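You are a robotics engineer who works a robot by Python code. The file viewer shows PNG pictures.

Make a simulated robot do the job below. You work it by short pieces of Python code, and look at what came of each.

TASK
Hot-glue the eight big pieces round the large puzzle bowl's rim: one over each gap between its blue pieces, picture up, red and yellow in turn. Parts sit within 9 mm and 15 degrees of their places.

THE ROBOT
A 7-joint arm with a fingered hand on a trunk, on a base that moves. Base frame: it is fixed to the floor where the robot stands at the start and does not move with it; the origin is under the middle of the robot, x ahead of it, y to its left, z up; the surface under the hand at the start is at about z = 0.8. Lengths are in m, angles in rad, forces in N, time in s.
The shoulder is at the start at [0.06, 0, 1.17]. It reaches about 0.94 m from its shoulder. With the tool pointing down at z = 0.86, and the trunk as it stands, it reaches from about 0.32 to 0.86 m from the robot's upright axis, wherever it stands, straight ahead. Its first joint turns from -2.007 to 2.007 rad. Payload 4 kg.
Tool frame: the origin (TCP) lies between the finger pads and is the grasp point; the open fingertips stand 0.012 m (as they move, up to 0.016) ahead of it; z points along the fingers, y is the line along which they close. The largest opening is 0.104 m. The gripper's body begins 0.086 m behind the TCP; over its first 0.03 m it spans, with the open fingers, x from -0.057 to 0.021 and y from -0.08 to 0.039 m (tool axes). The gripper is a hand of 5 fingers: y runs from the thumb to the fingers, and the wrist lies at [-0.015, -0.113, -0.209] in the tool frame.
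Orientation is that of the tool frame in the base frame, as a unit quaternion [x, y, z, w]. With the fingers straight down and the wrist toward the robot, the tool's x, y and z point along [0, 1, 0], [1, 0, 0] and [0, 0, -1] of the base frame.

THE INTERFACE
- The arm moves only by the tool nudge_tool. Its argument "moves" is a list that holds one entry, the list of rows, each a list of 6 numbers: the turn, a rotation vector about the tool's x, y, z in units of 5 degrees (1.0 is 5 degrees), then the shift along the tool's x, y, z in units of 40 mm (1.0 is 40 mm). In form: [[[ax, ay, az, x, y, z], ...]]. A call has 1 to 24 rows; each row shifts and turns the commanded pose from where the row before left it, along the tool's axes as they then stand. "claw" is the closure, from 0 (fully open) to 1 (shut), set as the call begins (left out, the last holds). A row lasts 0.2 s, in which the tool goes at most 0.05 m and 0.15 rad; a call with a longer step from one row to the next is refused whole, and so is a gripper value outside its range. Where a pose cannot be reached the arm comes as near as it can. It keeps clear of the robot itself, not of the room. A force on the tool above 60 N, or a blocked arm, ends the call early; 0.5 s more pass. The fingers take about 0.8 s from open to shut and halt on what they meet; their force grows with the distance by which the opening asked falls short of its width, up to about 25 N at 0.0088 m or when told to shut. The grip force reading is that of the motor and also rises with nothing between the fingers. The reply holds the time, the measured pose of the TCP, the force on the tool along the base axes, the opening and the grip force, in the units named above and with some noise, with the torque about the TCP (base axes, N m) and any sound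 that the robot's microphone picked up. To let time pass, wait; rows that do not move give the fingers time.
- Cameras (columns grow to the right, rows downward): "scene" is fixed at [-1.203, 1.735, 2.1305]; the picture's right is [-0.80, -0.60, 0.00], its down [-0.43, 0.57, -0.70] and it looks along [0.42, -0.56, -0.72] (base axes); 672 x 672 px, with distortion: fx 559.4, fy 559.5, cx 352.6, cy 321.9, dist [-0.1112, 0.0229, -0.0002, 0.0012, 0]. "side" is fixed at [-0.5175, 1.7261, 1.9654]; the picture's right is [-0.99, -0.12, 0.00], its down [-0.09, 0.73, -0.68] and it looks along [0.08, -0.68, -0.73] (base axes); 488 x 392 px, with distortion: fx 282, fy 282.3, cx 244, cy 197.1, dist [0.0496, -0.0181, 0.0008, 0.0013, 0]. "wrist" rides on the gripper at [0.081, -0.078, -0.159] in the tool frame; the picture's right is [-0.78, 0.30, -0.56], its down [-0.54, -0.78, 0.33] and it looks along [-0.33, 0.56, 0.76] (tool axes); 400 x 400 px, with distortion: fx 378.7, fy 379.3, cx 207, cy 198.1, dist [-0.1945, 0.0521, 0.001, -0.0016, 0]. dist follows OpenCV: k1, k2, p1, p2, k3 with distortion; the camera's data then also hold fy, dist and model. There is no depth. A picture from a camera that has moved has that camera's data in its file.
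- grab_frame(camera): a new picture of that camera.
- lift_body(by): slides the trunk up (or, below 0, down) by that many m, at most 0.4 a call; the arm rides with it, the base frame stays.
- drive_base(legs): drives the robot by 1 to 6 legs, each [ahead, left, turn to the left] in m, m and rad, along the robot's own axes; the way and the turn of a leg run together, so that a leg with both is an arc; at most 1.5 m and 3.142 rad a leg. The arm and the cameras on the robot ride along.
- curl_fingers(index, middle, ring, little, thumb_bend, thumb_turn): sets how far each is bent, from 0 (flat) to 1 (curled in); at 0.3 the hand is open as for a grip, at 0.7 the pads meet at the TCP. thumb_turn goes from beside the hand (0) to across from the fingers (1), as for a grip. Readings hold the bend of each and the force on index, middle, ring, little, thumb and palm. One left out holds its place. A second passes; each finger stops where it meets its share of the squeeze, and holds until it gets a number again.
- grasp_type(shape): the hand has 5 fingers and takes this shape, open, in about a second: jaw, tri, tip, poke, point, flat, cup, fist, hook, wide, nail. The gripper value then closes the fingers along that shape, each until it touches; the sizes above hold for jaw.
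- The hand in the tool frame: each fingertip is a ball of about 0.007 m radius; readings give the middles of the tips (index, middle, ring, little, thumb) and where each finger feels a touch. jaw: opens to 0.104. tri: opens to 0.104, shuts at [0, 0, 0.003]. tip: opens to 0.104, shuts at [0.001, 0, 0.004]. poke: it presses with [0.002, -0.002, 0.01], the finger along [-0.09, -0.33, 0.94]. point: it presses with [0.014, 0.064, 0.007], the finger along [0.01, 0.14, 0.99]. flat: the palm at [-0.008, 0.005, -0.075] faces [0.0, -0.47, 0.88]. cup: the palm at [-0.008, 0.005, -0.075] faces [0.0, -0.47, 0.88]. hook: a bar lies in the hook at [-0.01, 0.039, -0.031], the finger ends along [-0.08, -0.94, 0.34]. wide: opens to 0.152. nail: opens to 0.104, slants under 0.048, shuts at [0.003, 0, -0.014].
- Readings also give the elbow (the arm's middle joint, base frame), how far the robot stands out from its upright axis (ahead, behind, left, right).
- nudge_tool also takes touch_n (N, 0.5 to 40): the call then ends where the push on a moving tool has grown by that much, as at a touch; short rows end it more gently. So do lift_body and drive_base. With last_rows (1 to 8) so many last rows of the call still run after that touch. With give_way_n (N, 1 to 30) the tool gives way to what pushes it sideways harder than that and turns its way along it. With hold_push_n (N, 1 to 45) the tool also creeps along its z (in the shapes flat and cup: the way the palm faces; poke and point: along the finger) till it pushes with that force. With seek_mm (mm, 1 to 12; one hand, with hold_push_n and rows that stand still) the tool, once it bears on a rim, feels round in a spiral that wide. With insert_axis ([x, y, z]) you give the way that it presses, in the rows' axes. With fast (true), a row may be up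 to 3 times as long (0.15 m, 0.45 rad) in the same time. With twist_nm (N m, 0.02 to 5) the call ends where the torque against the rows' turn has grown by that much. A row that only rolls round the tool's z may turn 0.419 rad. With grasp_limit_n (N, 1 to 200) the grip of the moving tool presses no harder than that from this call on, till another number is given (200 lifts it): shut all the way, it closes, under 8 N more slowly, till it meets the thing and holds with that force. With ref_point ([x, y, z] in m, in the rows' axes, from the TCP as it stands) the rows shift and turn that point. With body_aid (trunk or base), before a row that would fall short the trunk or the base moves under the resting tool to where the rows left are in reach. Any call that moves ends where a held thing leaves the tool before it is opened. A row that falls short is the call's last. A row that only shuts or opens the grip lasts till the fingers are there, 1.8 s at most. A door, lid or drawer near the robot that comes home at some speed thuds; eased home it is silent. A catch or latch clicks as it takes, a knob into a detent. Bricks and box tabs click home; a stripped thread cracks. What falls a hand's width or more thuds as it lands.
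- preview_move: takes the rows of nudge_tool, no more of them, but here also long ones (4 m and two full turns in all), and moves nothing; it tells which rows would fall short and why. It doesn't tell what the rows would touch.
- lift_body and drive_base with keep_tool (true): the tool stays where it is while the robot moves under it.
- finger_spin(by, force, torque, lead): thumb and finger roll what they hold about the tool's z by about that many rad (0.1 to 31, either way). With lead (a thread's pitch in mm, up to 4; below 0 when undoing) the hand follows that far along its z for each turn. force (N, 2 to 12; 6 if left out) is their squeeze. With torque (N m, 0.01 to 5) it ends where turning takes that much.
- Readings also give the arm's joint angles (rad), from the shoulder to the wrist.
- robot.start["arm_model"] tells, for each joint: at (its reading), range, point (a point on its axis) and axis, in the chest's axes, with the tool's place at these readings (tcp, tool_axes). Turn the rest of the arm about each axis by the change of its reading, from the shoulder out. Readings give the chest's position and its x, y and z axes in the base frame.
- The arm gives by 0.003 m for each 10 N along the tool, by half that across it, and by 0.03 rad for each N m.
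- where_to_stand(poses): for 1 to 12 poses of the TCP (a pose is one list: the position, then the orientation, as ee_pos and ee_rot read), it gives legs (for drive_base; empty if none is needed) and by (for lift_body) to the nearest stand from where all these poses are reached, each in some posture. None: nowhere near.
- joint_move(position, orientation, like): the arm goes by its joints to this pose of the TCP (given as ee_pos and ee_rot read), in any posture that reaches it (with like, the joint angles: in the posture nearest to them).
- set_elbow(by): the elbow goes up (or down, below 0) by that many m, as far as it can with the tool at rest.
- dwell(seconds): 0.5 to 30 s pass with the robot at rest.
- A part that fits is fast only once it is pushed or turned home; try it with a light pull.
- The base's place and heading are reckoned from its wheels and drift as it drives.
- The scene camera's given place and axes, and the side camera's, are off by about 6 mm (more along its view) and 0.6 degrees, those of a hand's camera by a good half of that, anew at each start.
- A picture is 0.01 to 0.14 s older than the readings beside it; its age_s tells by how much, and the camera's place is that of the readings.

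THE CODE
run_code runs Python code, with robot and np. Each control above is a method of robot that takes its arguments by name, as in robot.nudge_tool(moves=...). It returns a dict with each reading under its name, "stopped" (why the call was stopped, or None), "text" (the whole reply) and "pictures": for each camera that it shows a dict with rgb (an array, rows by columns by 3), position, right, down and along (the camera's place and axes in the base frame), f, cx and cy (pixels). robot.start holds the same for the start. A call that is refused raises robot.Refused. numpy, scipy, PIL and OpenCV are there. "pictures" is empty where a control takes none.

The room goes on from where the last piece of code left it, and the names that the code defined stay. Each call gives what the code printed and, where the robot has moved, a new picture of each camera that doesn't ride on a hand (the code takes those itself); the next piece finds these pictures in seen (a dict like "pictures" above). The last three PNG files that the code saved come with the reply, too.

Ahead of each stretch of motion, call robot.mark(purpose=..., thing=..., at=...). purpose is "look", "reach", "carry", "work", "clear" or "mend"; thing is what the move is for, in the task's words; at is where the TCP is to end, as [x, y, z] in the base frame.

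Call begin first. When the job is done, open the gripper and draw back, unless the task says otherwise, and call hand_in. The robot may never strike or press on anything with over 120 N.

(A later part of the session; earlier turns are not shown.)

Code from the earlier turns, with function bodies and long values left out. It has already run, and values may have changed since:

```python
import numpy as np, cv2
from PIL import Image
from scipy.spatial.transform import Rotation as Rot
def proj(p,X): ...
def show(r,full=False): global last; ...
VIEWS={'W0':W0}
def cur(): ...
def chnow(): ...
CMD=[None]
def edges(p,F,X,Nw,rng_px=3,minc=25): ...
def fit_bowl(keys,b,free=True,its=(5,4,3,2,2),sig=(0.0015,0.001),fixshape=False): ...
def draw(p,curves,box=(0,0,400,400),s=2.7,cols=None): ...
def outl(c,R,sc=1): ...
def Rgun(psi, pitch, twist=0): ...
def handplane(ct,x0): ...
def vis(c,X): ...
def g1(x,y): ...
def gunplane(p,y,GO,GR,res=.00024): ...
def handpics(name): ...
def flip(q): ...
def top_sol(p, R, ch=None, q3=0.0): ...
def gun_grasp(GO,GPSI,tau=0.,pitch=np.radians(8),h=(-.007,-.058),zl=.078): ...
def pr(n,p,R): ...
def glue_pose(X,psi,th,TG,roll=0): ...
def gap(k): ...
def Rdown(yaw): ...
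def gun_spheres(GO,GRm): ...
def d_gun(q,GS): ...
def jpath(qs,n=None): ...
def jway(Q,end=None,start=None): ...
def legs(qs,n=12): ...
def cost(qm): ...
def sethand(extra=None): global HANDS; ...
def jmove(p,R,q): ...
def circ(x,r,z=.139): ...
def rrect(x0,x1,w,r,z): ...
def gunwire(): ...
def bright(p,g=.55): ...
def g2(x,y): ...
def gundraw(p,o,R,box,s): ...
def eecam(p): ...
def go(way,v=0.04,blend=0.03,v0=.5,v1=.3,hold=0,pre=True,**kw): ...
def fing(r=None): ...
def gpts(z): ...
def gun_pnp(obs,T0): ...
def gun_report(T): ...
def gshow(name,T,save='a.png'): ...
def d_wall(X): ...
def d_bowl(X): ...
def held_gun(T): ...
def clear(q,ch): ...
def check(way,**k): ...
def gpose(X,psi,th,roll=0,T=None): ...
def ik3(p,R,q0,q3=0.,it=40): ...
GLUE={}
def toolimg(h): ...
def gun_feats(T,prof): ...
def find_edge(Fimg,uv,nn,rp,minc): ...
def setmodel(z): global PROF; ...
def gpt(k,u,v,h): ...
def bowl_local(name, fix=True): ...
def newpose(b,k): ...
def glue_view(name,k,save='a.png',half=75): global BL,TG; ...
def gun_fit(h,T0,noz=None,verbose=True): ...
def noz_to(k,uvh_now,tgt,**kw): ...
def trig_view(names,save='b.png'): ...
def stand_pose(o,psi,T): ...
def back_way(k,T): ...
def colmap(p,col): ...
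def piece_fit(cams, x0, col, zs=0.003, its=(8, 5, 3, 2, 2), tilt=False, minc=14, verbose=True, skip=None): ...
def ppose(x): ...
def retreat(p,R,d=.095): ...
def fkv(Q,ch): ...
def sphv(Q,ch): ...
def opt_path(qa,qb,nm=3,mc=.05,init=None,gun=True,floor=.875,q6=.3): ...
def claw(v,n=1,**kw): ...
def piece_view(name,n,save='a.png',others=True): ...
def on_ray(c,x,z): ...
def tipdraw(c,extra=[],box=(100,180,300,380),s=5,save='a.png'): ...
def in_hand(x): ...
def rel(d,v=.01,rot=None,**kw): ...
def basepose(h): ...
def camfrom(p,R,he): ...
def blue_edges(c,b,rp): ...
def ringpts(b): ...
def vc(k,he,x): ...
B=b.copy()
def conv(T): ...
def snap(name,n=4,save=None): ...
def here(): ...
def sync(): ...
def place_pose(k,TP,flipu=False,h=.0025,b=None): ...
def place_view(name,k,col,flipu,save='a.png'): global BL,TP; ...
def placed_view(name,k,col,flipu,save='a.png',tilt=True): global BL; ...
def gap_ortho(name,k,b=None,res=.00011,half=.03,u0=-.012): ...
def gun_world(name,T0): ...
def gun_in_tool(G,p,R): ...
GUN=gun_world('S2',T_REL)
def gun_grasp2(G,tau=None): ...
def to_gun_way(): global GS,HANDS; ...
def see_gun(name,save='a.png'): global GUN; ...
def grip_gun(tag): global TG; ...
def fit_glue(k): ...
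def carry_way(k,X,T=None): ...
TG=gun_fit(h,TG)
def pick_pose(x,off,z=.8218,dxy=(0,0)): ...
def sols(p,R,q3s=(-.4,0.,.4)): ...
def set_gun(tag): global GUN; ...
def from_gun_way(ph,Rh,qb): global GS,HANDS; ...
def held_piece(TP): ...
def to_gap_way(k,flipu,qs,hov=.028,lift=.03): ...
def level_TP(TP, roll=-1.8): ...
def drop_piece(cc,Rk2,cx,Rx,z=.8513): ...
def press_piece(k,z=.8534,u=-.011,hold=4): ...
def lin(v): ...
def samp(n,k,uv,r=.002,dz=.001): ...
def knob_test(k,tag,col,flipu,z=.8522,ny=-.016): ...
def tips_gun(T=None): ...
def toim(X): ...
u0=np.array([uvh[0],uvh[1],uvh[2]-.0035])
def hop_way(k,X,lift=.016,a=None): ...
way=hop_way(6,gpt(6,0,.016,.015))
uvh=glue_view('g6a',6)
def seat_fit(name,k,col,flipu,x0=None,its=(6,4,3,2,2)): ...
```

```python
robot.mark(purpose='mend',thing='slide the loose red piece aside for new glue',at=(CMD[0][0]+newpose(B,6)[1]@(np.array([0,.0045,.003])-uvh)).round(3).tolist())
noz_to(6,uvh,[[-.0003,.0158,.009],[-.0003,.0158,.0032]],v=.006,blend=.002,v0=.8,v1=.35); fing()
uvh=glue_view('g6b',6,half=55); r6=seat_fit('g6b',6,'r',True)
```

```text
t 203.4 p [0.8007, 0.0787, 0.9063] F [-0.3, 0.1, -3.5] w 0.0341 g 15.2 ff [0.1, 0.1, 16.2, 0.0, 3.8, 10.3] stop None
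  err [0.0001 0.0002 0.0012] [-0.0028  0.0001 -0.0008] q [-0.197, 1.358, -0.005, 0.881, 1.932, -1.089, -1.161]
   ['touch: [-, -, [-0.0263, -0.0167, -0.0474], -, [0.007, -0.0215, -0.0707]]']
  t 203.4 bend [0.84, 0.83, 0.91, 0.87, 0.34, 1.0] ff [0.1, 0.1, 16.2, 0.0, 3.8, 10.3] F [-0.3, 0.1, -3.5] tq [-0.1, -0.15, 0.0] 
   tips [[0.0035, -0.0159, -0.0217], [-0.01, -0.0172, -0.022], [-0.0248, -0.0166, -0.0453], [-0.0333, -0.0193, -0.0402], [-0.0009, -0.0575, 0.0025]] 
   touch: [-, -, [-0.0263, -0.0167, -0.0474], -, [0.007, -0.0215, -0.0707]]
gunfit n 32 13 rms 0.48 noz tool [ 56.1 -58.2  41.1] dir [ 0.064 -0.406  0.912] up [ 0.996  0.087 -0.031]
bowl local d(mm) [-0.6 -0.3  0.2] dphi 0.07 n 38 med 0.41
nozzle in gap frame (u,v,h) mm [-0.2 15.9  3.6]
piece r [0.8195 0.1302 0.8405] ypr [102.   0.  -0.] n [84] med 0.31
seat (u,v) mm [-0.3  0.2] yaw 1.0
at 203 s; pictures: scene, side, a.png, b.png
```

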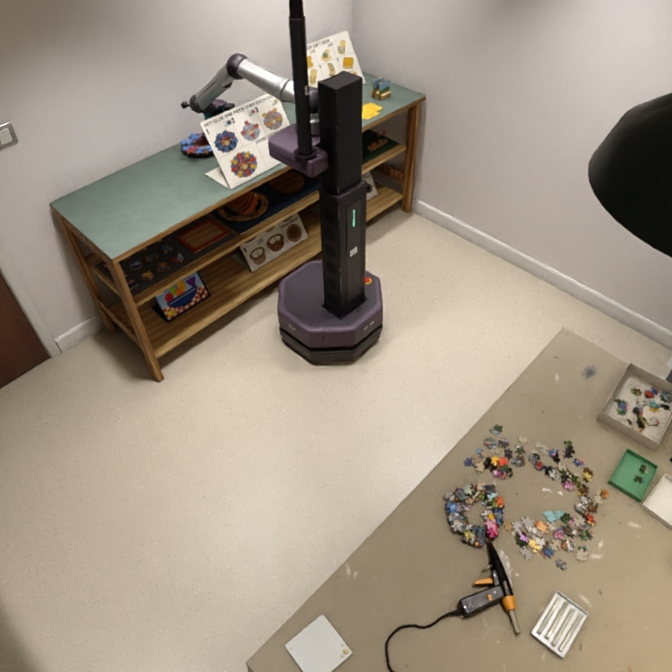

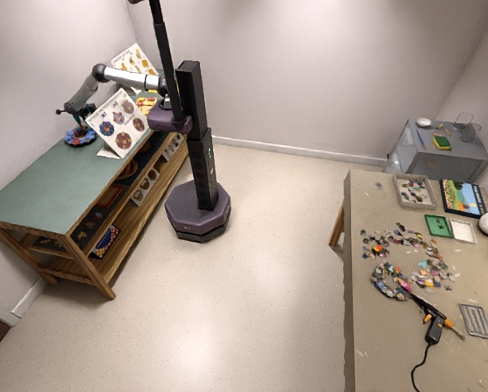

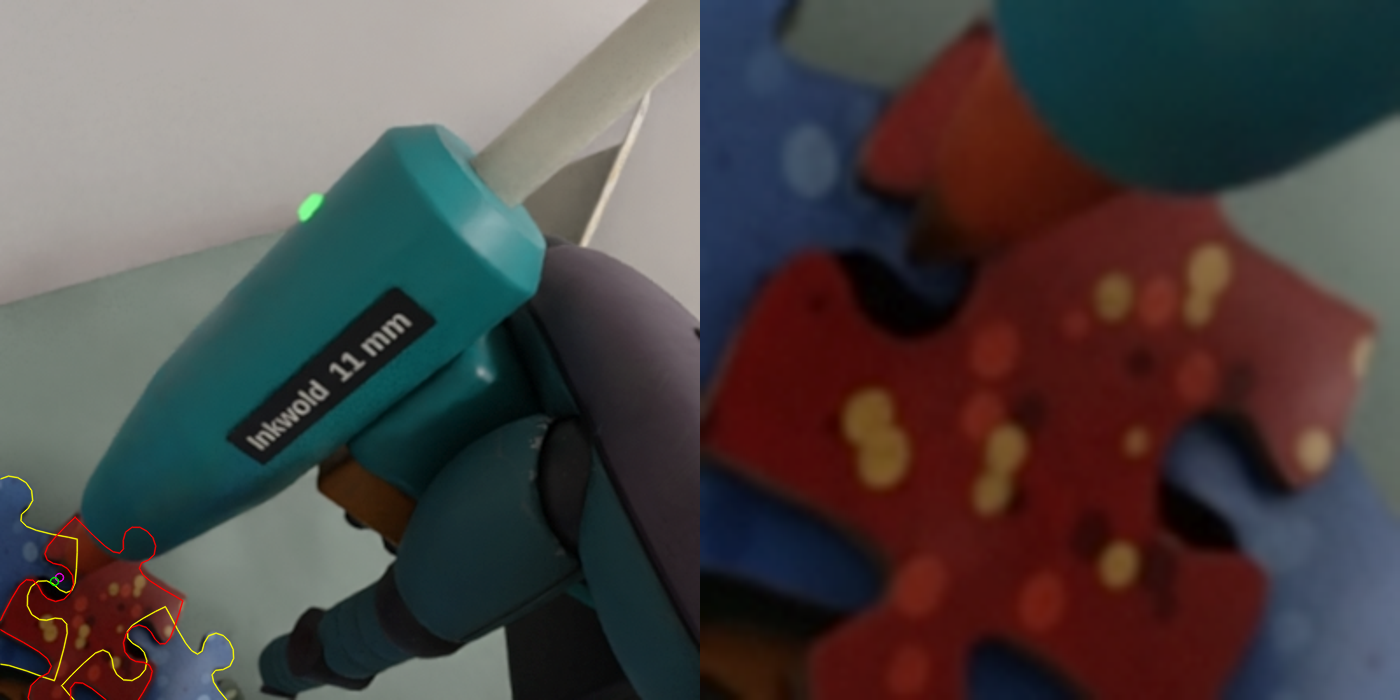

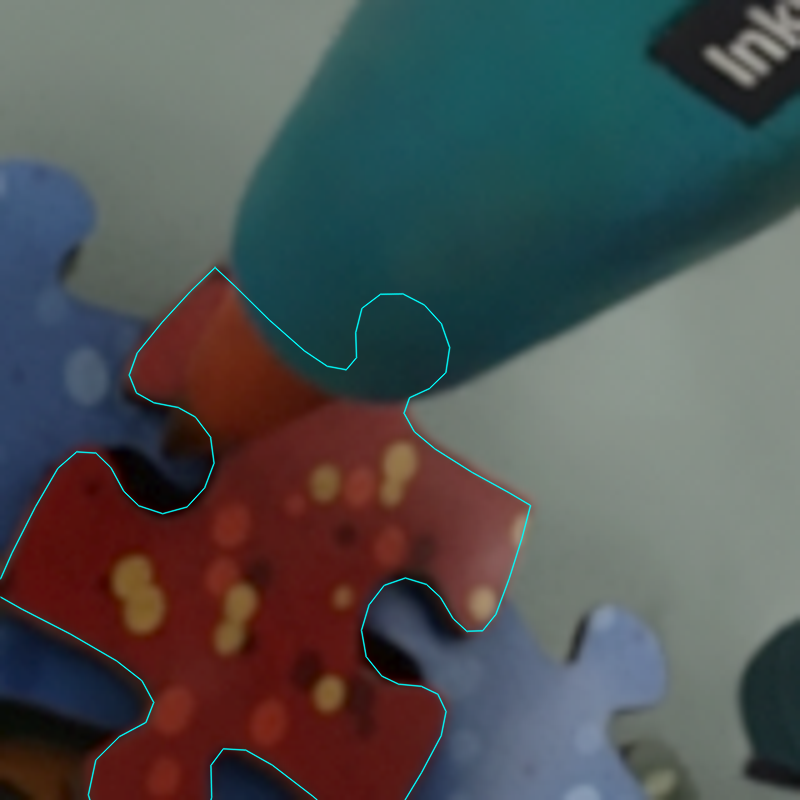

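```python
noz_to(6,uvh,[[-.0003,.0145,.0026],[-.0003,.011,.0025],[-.0003,.0045,.002]],v=.003,blend=.001,v0=.8,v1=.6); fing()
uvh=glue_view('g6c',6,half=55); r6=seat_fit('g6c',6,'r',True,[0,-.007,0],its=(12,9,6,4,3,2))
```

```text
t 204.7 p [0.7885, 0.0764, 0.9031] F [-0.3, -0.1, -3.7] w 0.0341 g 15.1 ff [0.0, 0.0, 16.3, 0.0, 3.6, 10.2] stop None
  err [-0.0009 -0.     -0.0004] [-0.0027  0.0004  0.0011] q [-0.201, 1.33, -0.012, 0.951, 1.916, -1.07, -1.119]
   ['touch: [-, -, [-0.0262, -0.0157, -0.0491], -, [0.0078, -0.0206, -0.0713]]']
  t 204.7 bend [0.84, 0.83, 0.91, 0.87, 0.34, 1.0] ff [0.0, 0.0, 16.3, 0.0, 3.6, 10.2] F [-0.3, -0.1, -3.7] tq [-0.06, -0.17, -0.01] 
   tips [[0.0035, -0.0159, -0.0217], [-0.01, -0.0172, -0.022], [-0.0248, -0.0166, -0.0453], [-0.0333, -0.0193, -0.0402], [-0.0009, -0.0575, 0.0025]] 
   touch: [-, -, [-0.0262, -0.0157, -0.0491], -, [0.0078, -0.0206, -0.0713]]
gunfit n 32 12 rms 0.50 noz tool [ 56.1 -58.3  41. ] dir [ 0.064 -0.407  0.911] up [ 0.995  0.09  -0.03 ]
bowl local d(mm) [-0.4 -0.4  0. ] dphi -0.04 n 29 med 0.35
nozzle in gap frame (u,v,h) mm [-0.7  3.9  0.8]
code13:51: RuntimeWarning: invalid value encountered in cast
  else: cv2.polylines(im,[(uv*16).astype(np.int32)],False,col,1,cv2.LINE_AA,4)
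piece r [0.8109 0.1281 0.8402] ypr [99.9  0.  -0. ] n [85] med 0.54
seat (u,v) mm [ 0.1 -8.6] yaw -1.0
at 205 s; pictures: scene, side, a.png, b.png
```

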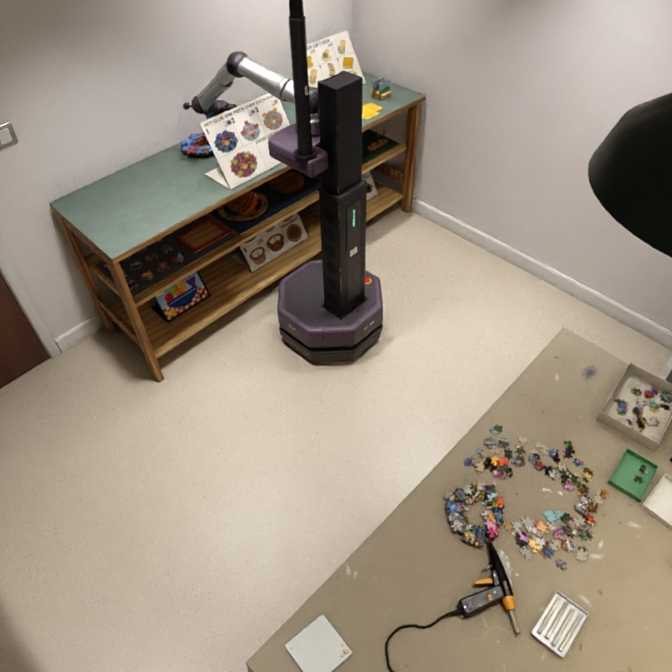

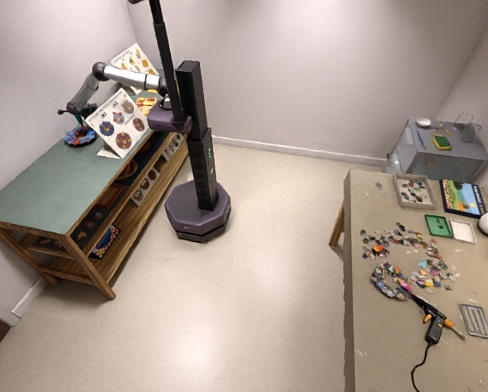

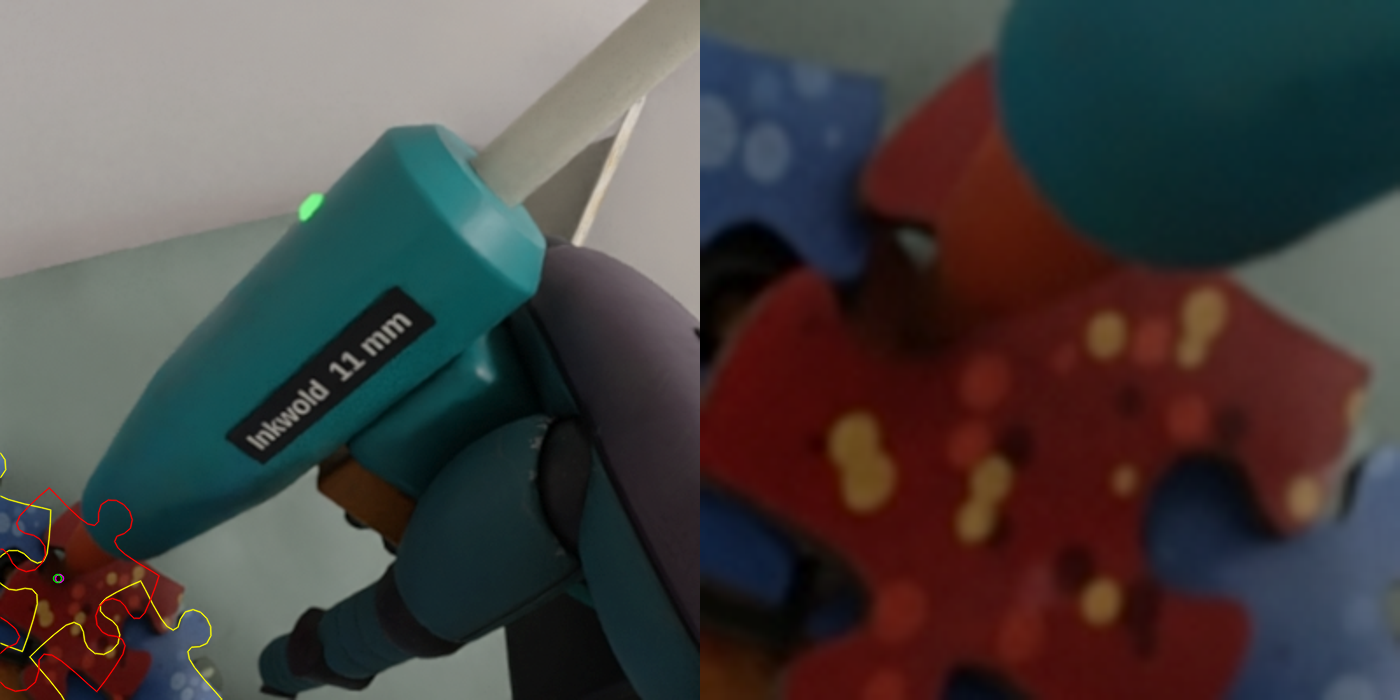

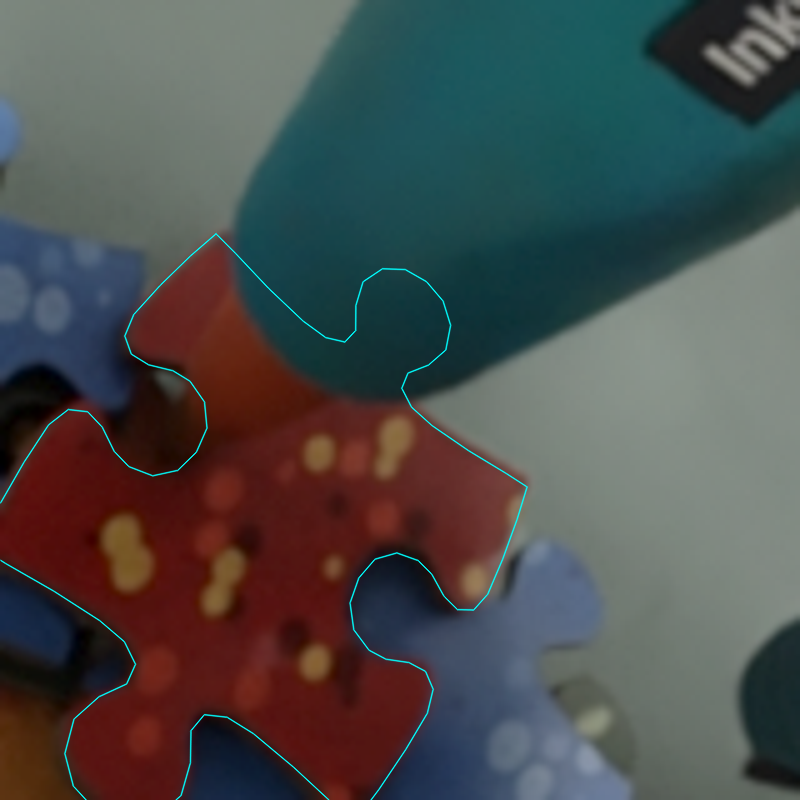

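```python
def pull(n=4,need=12.6):
    for i in range(n):
        show(robot.curl_fingers(index=1,middle=1)); ff=last['finger forces']
        if ff[0]+ff[1]>=need: break
    fing()
robot.mark(purpose='work',thing='glue on gap 6',at=(CMD[0][0]+newpose(B,6)[1]@(np.array([-.001,.0065,.005])-uvh)).round(3).tolist())
noz_to(6,uvh,[-.0012,.0062,.0048],v=.006,v0=.9,v1=.6)
pull(3)
uvh=glue_view('g6d',6,half=55); tips_gun(); trig_view(['g2j','g2n','g6d'])
```

```text
t 205.5 p [0.7911, 0.0766, 0.9083] F [0.6, -0.5, -3.5] w 0.0341 g 14.8 ff [0.0, 0.0, 16.4, 0.0, 3.6, 10.3] stop None
  err [-0.0005 -0.0007  0.0008] [-0.0028  0.0001 -0.0008] q [-0.199, 1.326, -0.009, 0.946, 1.92, -1.075, -1.127]
   ['touch: [-, -, [-0.0263, -0.0155, -0.0481], -, [0.0081, -0.0206, -0.0716]]']
t 206.3 p [0.7911, 0.078, 0.9081] F [0.4, 0.9, -3.8] w 0.036 g 25.1 ff [4.3, 8.7, 16.1, 0.0, 9.1, 13.3] stop None
  t 206.3 bend [0.86, 0.86, 0.92, 0.87, 0.34, 1.0] ff [4.3, 8.7, 16.1, 0.0, 9.1, 13.3] F [0.17, 0.21, -3.47] tq [-0.09, -0.16, 0.0] 
   tips [[0.0038, -0.0174, -0.029], [-0.0087, -0.0189, -0.0281], [-0.0241, -0.0181, -0.0475], [-0.0329, -0.02, -0.0409], [-0.0009, -0.0575, 0.0025]] 
   touch: [[0.0029, -0.019, -0.0332], [-0.0092, -0.0204, -0.0327], [-0.0249, -0.016, -0.0486], -, [0.0075, -0.0233, -0.0696]]
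gunfit n 32 14 rms 0.44 noz tool [ 59.3 -63.4  37.2] dir [ 0.091 -0.456  0.885] up [ 0.993  0.108 -0.047]
bowl local d(mm) [-0.7 -0.7 -0.4] dphi -0.17 n 37 med 0.19
nozzle in gap frame (u,v,h) mm [-8.1  8.8  7.1]
tau -27.3 pitch 5.2 tips in gun [[28.2, -14.1, 88.4], [28.5, -14.1, 75.7], [9.6, -7.0, 61.5], [15.5, -9.0, 52.2], [73.9, 6.4, 77.9]]
at 206 s; pictures: scene, side, a.png, b.png
```

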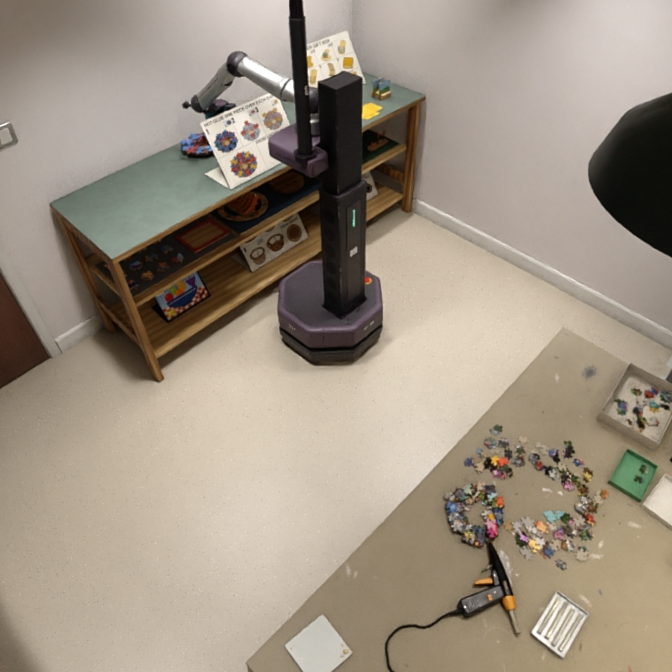

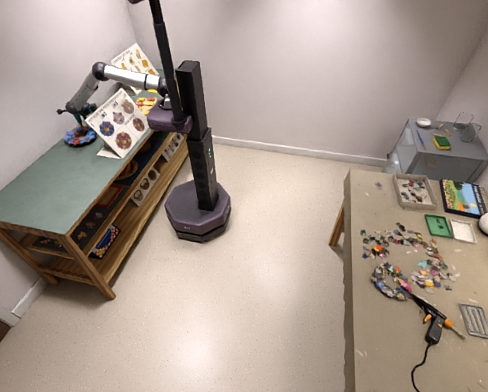

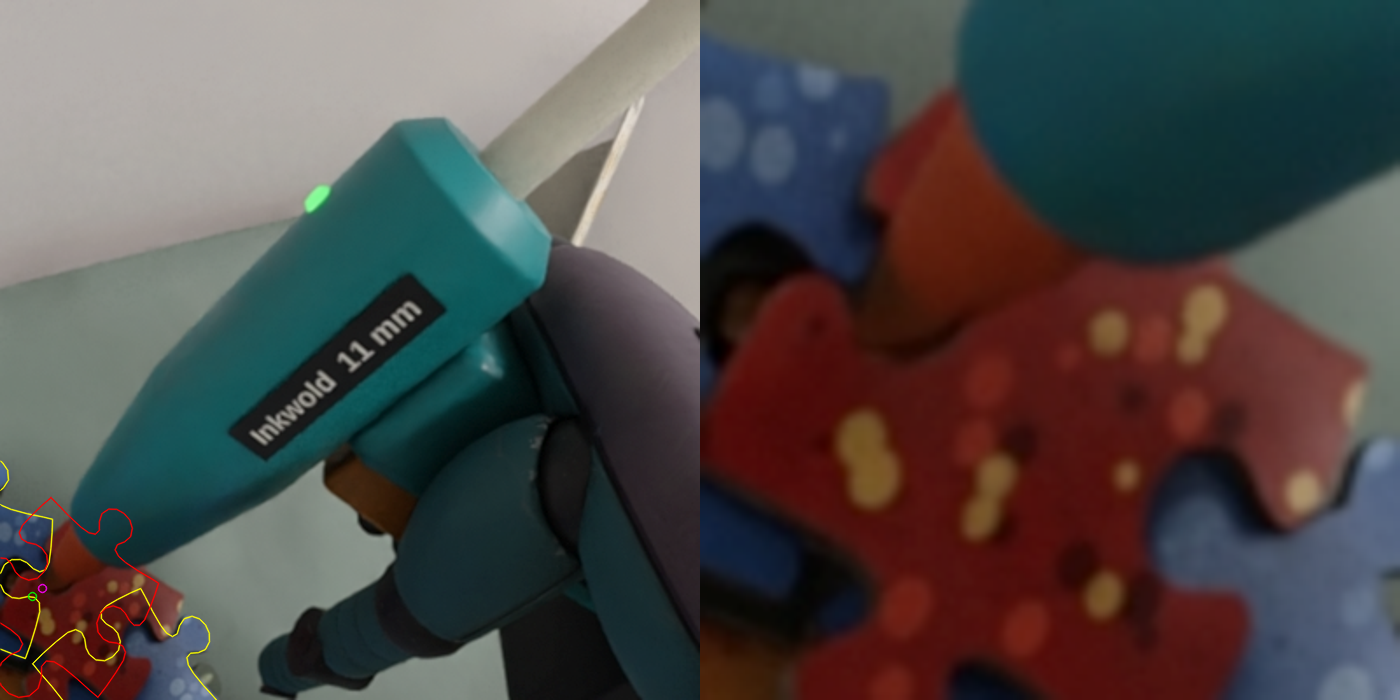

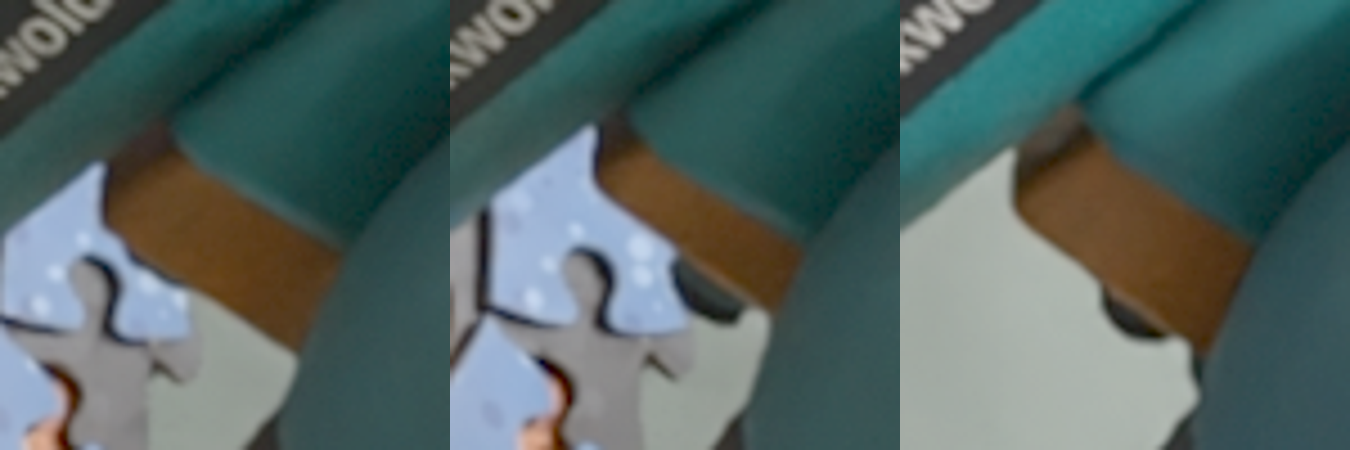

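```python
robot.mark(purpose='mend',thing='glue gun grip',at=(CMD[0][0]+[0,0,.007]).round(3).tolist())
rel([0,0,.007],v=.008,v0=1,v1=.8)
show(robot.curl_fingers(index=.84,middle=.84)); fing()
show(robot.curl_fingers(thumb_bend=.45)); fing()
uvh=glue_view('g6e',6,half=55); tips_gun(); gun_report(TG); trig_view(['g2j','g6d','g6e'])
```

```text
t 207.1 p [0.7918, 0.0775, 0.915] F [0.3, -0.5, -4.4] w 0.036 g 26.4 ff [3.9, 8.9, 16.2, 0.0, 8.6, 13.9] stop None
  err [0.0002 0.0002 0.0005] [-0.0027  0.0004  0.0011] q [-0.197, 1.312, -0.005, 0.949, 1.92, -1.08, -1.138]
   ['touch: [[0.0034, -0.0195, -0.0329], [-0.0079, -0.0211, -0.0324], [-0.0244, -0.0171, -0.0486], -, [0.0078, -0.0231, -0.0693]]']
t 208.6 p [0.7918, 0.0766, 0.9148] F [0.0, -0.3, -3.5] w 0.0332 g 13.5 ff [0.1, 0.0, 15.6, 0.1, 3.2, 8.6] stop None
  t 208.6 bend [0.84, 0.84, 0.91, 0.87, 0.34, 1.0] ff [0.1, 0.0, 15.6, 0.1, 3.2, 8.6] F [-0.12, -0.12, -3.45] tq [-0.06, -0.16, 0.02] 
   tips [[0.0038, -0.0172, -0.0239], [-0.0093, -0.0171, -0.0241], [-0.0231, -0.0182, -0.046], [-0.0323, -0.0185, -0.0422], [-0.0009, -0.0575, 0.0025]] 
   touch: [-, -, [-0.0237, -0.0163, -0.0485], -, [0.008, -0.0219, -0.071]]
t 210.1 p [0.7918, 0.0766, 0.9148] F [0.0, 0.6, -4.4] w 0.0211 g 11.2 ff [0.0, 0.8, 12.8, 0.0, 1.8, 7.5] stop None
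  t 210.1 bend [0.84, 0.84, 0.91, 0.87, 0.4, 1.0] ff [0.0, 0.8, 12.8, 0.0, 1.8, 7.5] F [-0.02, 0.1, -3.68] tq [-0.1, -0.18, -0.03] 
   tips [[0.0043, -0.0159, -0.0226], [-0.0098, -0.0156, -0.0247], [-0.023, -0.0165, -0.0451], [-0.0331, -0.0187, -0.0414], [-0.004, -0.0399, 0.0034]] 
   touch: [-, [-0.008, -0.0174, -0.0267], [-0.0241, -0.0149, -0.0485], -, [0.0062, -0.0208, -0.0693]]
gunfit n 32 13 rms 0.39 noz tool [ 59.  -57.2  40.2] dir [ 0.087 -0.418  0.904] up [ 0.993  0.108 -0.046]
bowl local d(mm) [-1.  -0.8  0.5] dphi -0.20 n 36 med 0.28
nozzle in gap frame (u,v,h) mm [-1.2  9.2 13.3]
tau -24.8 pitch 5.0 tips in gun [[34.0, -14.9, 88.4], [30.7, -15.4, 74.5], [11.5, -6.9, 62.3], [14.9, -7.3, 51.8], [66.8, -4.9, 76.4]]
tool: noz [ 59.  -57.2  40.2] handle top/bot [ 13.   -9.1 -70.6] [-46.8 -14.3 -70.5] trig [  4.3 -25.4 -37.5]
world: o [0.7014 0.0897 0.9659] ypr [117.8  86.1 102.9] noz [0.8286 0.1313 0.8514]
at 210 s; pictures: scene, side, a.png, b.png
```

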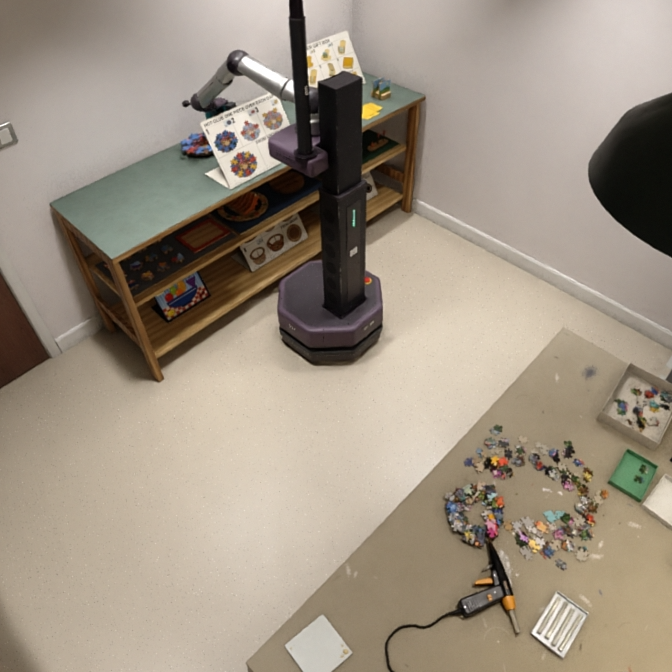

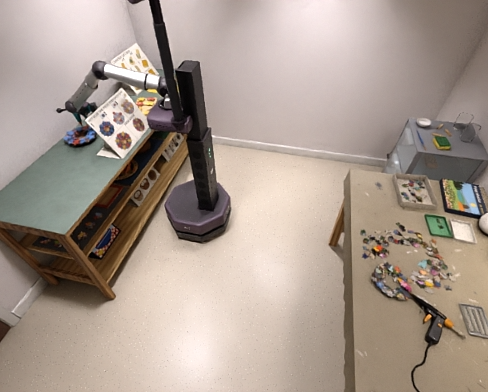

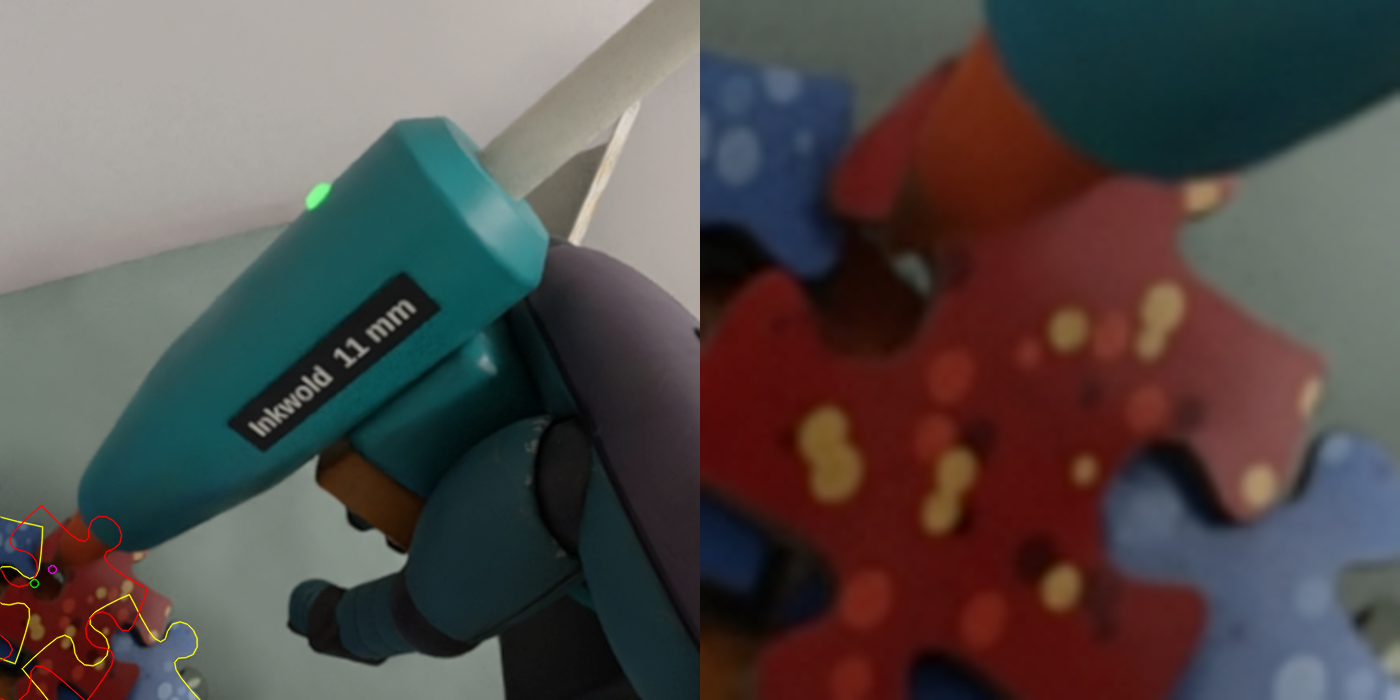

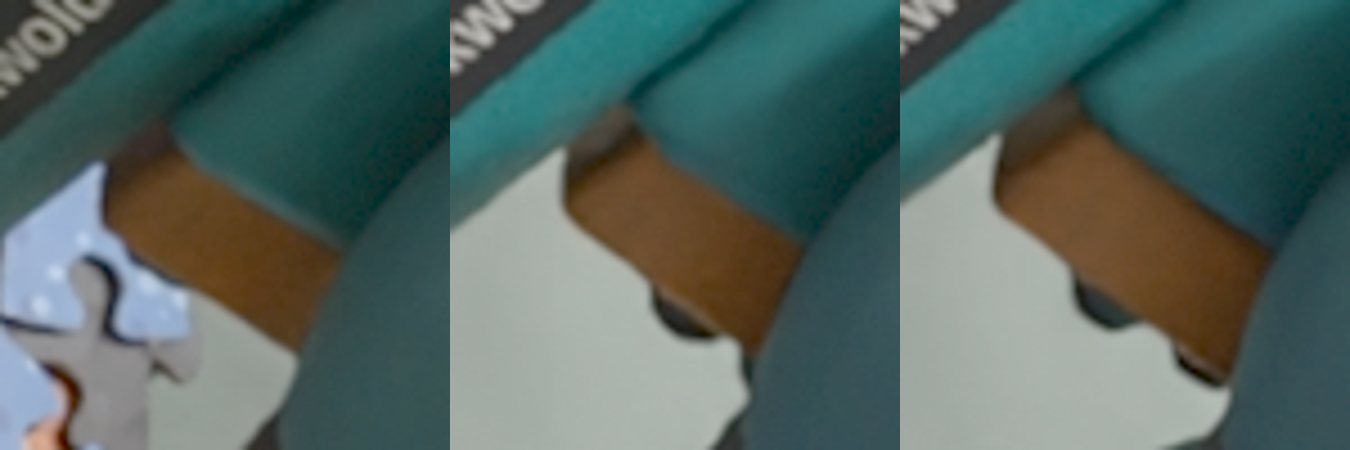

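```python
show(robot.curl_fingers(ring=1)); fing()
uvh=glue_view('g6f',6,half=55); tips_gun(); gun_report(TG); trig_view(['g2j','g6e','g6f'])
```

```text
t 211.0 p [0.7918, 0.0766, 0.9148] F [0.5, -0.7, -4.5] w 0.0142 g 14.7 ff [0.0, 0.0, 17.0, 0.1, 2.3, 9.3] stop None
  t 211.0 bend [0.84, 0.84, 0.91, 0.87, 0.47, 1.0] ff [0.0, 0.0, 17.0, 0.1, 2.3, 9.3] F [0.32, 0.12, -3.59] tq [-0.06, -0.15, -0.01] 
   tips [[0.0041, -0.0169, -0.0239], [-0.0102, -0.0169, -0.0246], [-0.0236, -0.0185, -0.0457], [-0.0332, -0.0195, -0.0411], [-0.0038, -0.032, -0.0003]] 
   touch: [-, -, [-0.024, -0.0166, -0.0475], -, [0.0044, -0.0218, -0.0694]]
gunfit n 32 13 rms 0.45 noz tool [ 58.6 -60.5  39.3] dir [ 0.09  -0.445  0.891] up [ 0.992  0.123 -0.039]
bowl local d(mm) [-1.  -0.9  0.3] dphi -0.19 n 36 med 0.29
nozzle in gap frame (u,v,h) mm [-4.6  8.3 13. ]
tau -26.6 pitch 5.2 tips in gun [[32.1, -15.0, 89.1], [30.2, -16.0, 74.9], [10.9, -6.3, 62.3], [14.6, -8.4, 52.5], [59.2, -13.1, 78.5]]
tool: noz [ 58.6 -60.5  39.3] handle top/bot [ 12.4  -9.5 -70. ] [-47.4 -15.5 -70.3] trig [  3.7 -27.  -37.5]
world: o [0.7001 0.0916 0.9655] ypr [113.7  84.4  99.8] noz [0.827  0.1343 0.851 ]
at 211 s; pictures: scene, side, a.png, b.png
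```

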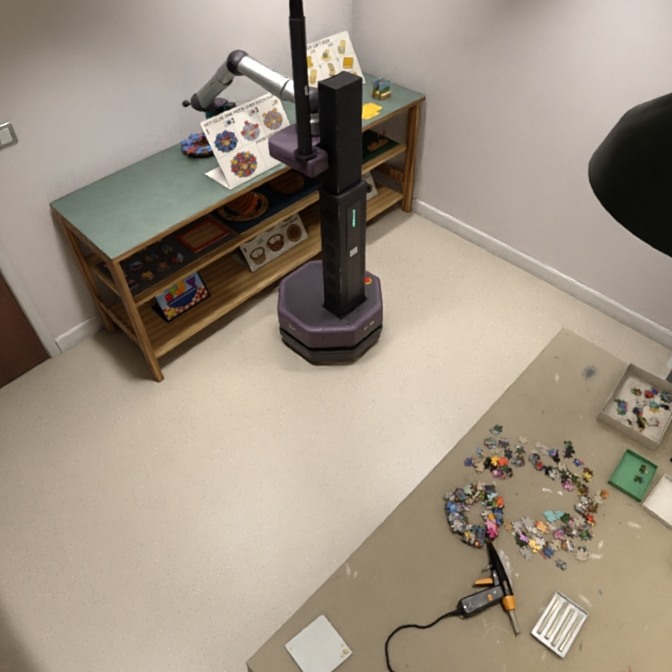

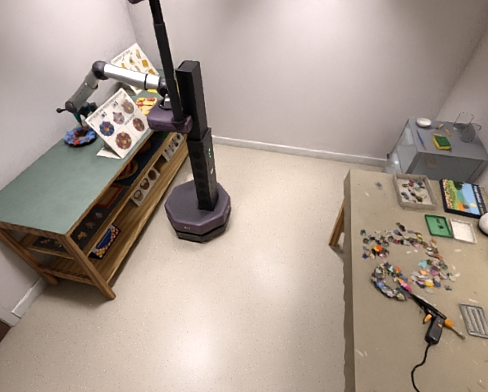

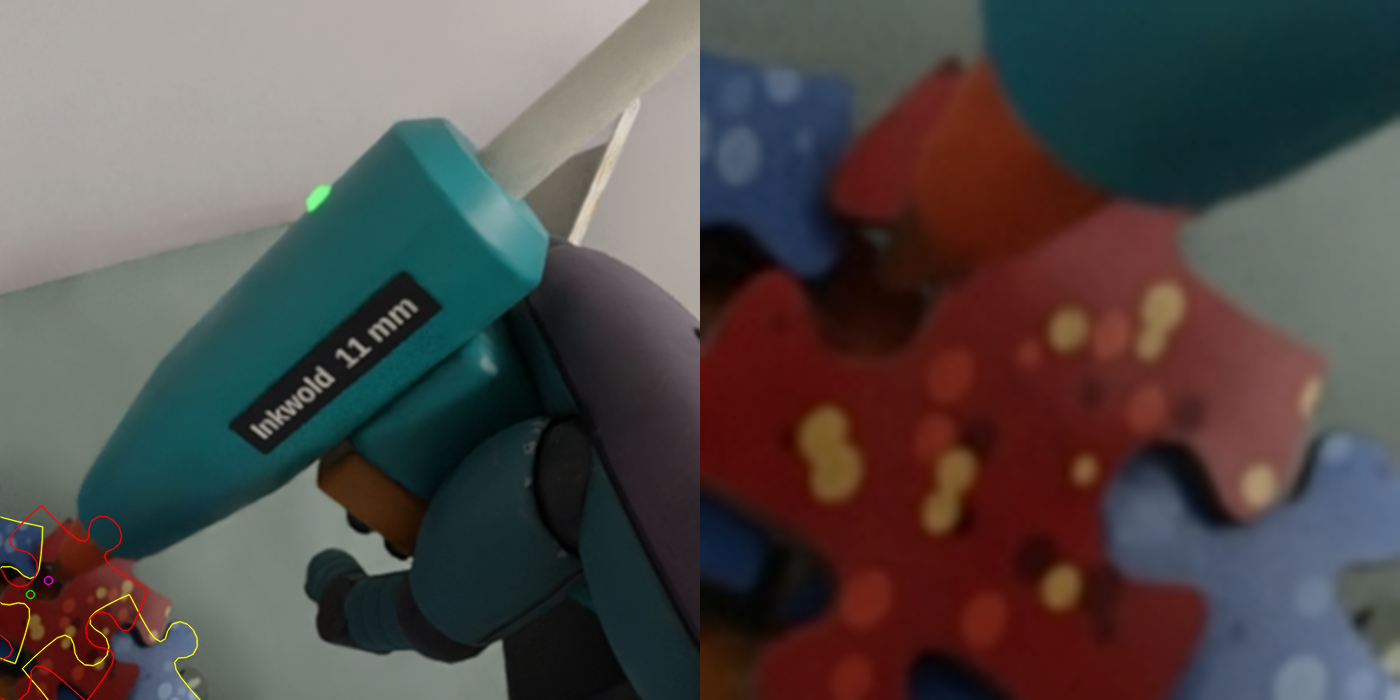

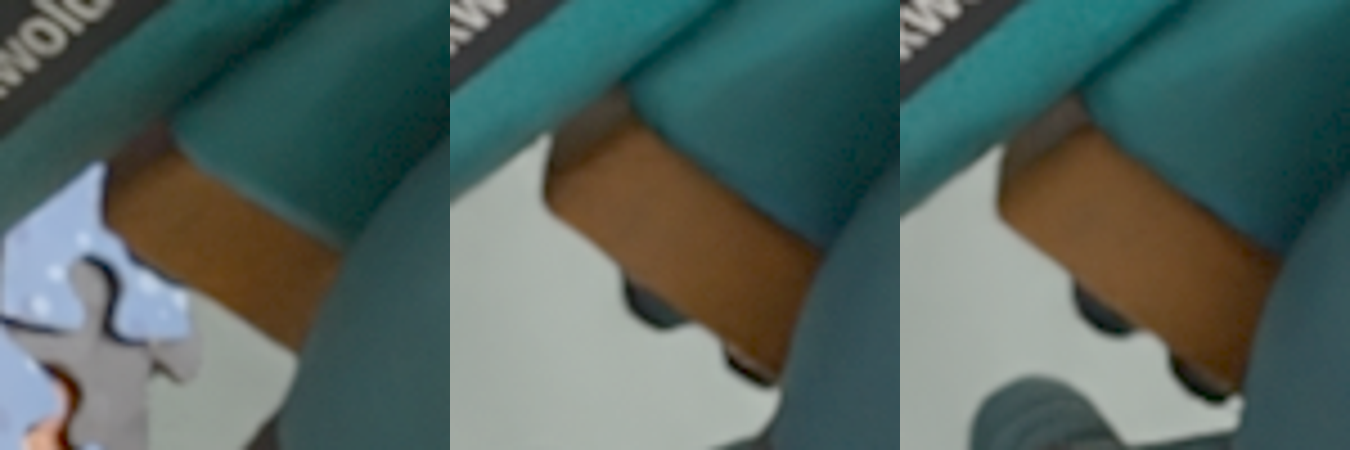

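```python
show(robot.curl_fingers(index=.80,middle=.79,little=1)); fing()
h=snap('g6g'); TG=gun_fit(h,TG); tips_gun(); sync(); ch=chnow(); sethand(held_gun(TG))
STPSI=np.radians(36); STO=np.array([.636,.574,.805]); way=back_way(6,TG); s,ps,o=check(way,blend=.04,v=.045)
robot.mark(purpose='mend',thing='glue gun, to grip it anew at its stand',at=stand_pose(STO,STPSI,TG)[0].round(3).tolist())
assert o[:,6].max()<1.8 and o[:,1].min()>.045
go(way,blend=.04,v=.045); fing(); sync()
h=snap('s3a'); TG=gun_fit(h,TG); gun_report(TG); tips_gun()
```

```text
t 212.0 p [0.7917, 0.0766, 0.9148] F [0.2, 0.3, -4.2] w 0.0106 g 27.2 ff [0.0, 0.1, 16.2, 16.6, 1.3, 20.8] stop None
  t 212.0 bend [0.8, 0.79, 0.92, 0.9, 0.5, 1.0] ff [0.0, 0.1, 16.2, 16.6, 1.3, 20.8] F [0.08, -0.27, -3.52] tq [-0.05, -0.14, 0.01] 
   tips [[0.0048, -0.0119, -0.014], [-0.0092, -0.0092, -0.0144], [-0.0245, -0.0183, -0.0477], [-0.0329, -0.0211, -0.0483], [-0.004, -0.031, -0.0001]] 
   touch: [-, -, [-0.0254, -0.017, -0.0496], [-0.0323, -0.0181, -0.0498], [0.0065, -0.0223, -0.0699]]
gunfit n 32 13 rms 0.39 noz tool [ 58.6 -62.4  37.9] dir [ 0.087 -0.46   0.884] up [ 0.992  0.121 -0.035]
tau -27.5 pitch 5.0 tips in gun [[39.1, -25.0, 89.9], [36.3, -28.5, 76.4], [9.7, -6.3, 61.3], [9.7, -4.3, 52.6], [59.4, -15.5, 78.4]]
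18 rows; ikerr 0.0001 clear card/wall/table/bowl [0.0536 0.0829 0.014  0.0351] q [-1.07  1.73 -0.11  0.71  1.54 -1.46  0.77] maxdq [0.07 0.11 0.02 0.11 0.06 0.06 0.19] q2max 1.73
t 216.3 p [0.6974, 0.566, 0.9016] F [-0.8, -0.4, -2.9] w 0.0106 g 26.9 ff [0.0, 0.0, 14.9, 15.3, 1.1, 22.4] stop None
  err [-0.0004 -0.0004 -0.0015] [-0.0018  0.0078  0.0082] q [-1.075, 1.752, -0.143, 0.709, 1.564, -1.436, 0.782]
   ['touch: [-, -, [-0.0252, -0.0179, -0.0514], [-0.0331, -0.0192, -0.0505], [0.0068, -0.0221, -0.0701]]']
  t 216.3 bend [0.8, 0.79, 0.92, 0.91, 0.5, 1.0] ff [0.0, 0.0, 14.9, 15.3, 1.1, 22.4] F [-0.8, -0.4, -2.9] tq [0.01, -0.21, 0.03] 
   tips [[0.0048, -0.0119, -0.014], [-0.0092, -0.0092, -0.0144], [-0.0236, -0.0179, -0.0479], [-0.0336, -0.0209, -0.0493], [-0.0034, -0.0323, 0.0]] 
   touch: [-, -, [-0.0252, -0.0179, -0.0514], [-0.0331, -0.0192, -0.0505], [0.0068, -0.0221, -0.0701]]
gunfit n 32 15 rms 0.18 noz tool [ 57.7 -62.4  38.8] dir [ 0.083 -0.464  0.882] up [ 0.994  0.104 -0.04 ]
tool: noz [ 57.7 -62.4  38.8] handle top/bot [ 12.2  -8.4 -69.5] [-47.7 -13.3 -69.8] trig [  3.2 -26.4 -37.3]
world: o [0.6369 0.5705 0.8155] ypr [36.7  0.7 -0.8] noz [0.7275 0.6403 0.9496]
tau -27.7 pitch 4.8 tips in gun [[38.4, -23.5, 90.1], [35.7, -26.7, 76.5], [8.9, -4.4, 62.6], [8.3, -1.8, 52.4], [59.6, -12.8, 79.3]]
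at 216 s; pictures: scene, side
```

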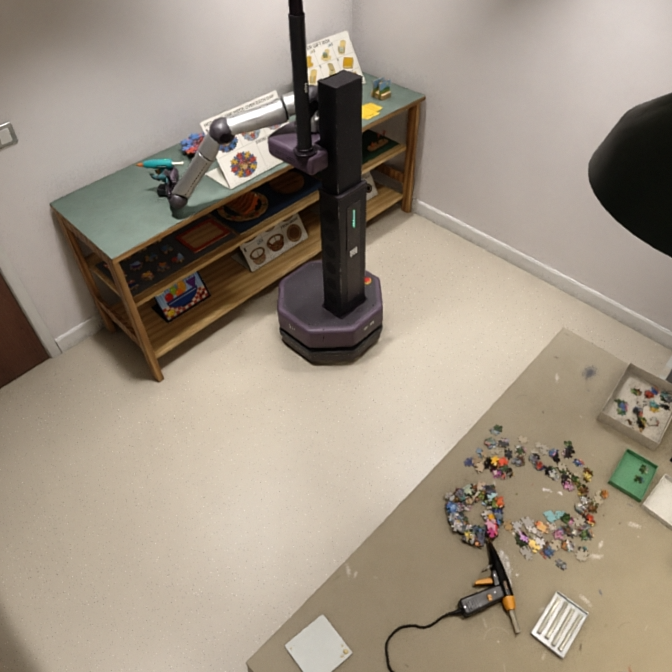

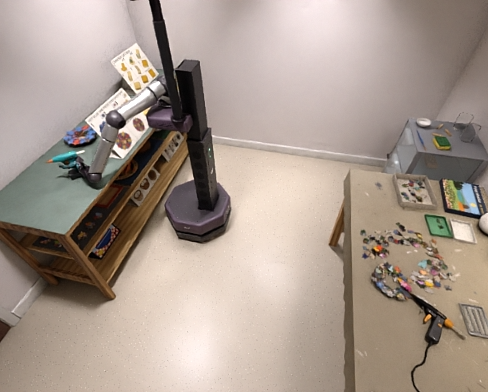

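```python
p,R=cur(); o=p+R@TG[0]
go([stand_pose([o[0],o[1],.8048],STPSI,TG)],v=.008,v0=.8,v1=.35)
for i in range(3):
    if last['contact_force'][2]>-2.6: break
    rel([0,0,-.001],v=.004,v0=1,v1=1)
show(robot.curl_fingers(ring=.82,little=.76,thumb_bend=.31)); fing()
see_gun('G15'); T=gun_in_tool(GUN,*VIEWS['G15']['ee']); tips_gun(T); gun_report(T)
```

```text
t 217.2 p [0.6952, 0.5644, 0.8908] F [-0.4, 0.1, -2.9] w 0.0106 g 26.5 ff [0.0, 0.1, 15.0, 15.2, 1.2, 22.2] stop None
  err [-0.002   0.0007 -0.    ] [-0.0024 -0.0058 -0.0063] q [-1.068, 1.794, -0.133, 0.644, 1.573, -1.45, 0.773]
   ['touch: [-, -, [-0.0248, -0.018, -0.0503], [-0.0326, -0.0187, -0.0516], [0.0077, -0.0223, -0.0697]]']
t 217.9 p [0.697, 0.5648, 0.8925] F [-0.1, -0.3, -0.6] w 0.0106 g 27.1 ff [0.0, 0.0, 14.9, 15.3, 1.1, 22.2] stop None
  err [-0.0002  0.0011  0.0027] [-0.0042 -0.0003 -0.008 ] q [-1.066, 1.794, -0.131, 0.644, 1.574, -1.449, 0.768]
   ['touch: [-, -, [-0.0256, -0.018, -0.0515], [-0.0323, -0.019, -0.0508], [0.0066, -0.0221, -0.0696]]']
t 219.3 p [0.6953, 0.5626, 0.8904] F [-1.3, 0.2, 0.9] w 0.0372 g 0.9 ff [0.0, 0.0, 0.0, 0.1, 0.7, 0.5] stop None
  t 219.3 bend [0.8, 0.79, 0.83, 0.8, 0.34, 1.0] ff [0.0, 0.0, 0.0, 0.1, 0.7, 0.5] F [-0.57, 0.46, -0.04] tq [0.02, 0.02, 0.0] 
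   tips [[0.0048, -0.0119, -0.014], [-0.0092, -0.0092, -0.0144], [-0.0251, -0.0159, -0.0241], [-0.0346, -0.0116, -0.0268], [-0.0152, -0.0578, 0.0002]] 
   touch: [-, -, -, -, [0.0051, -0.0215, -0.0696]]
gunfit n 32 15 rms 0.15 noz tool [ 57.4 -57.8  43.6] dir [ 0.081 -0.431  0.899] up [ 0.994  0.101 -0.041]
gun world [0.6384 0.5698 0.8045] ypr [33.4  0.1 -0.1]
tau -25.6 pitch 4.8 tips in gun [[37.0, -20.0, 89.9], [34.3, -23.3, 76.3], [27.1, -14.2, 60.2], [22.1, -17.6, 51.3], [67.8, 13.5, 64.7]]
tool: noz [ 57.7 -57.7  43.5] handle top/bot [ 12.3  -7.9 -66.7] [-47.6 -12.8 -66.9] trig [  3.3 -24.6 -33.8]
world: o [0.6381 0.5692 0.8046] ypr [33.4  0.  -0.1] noz [0.7323 0.6315 0.9399]
at 219 s; pictures: scene, side, a.png
```

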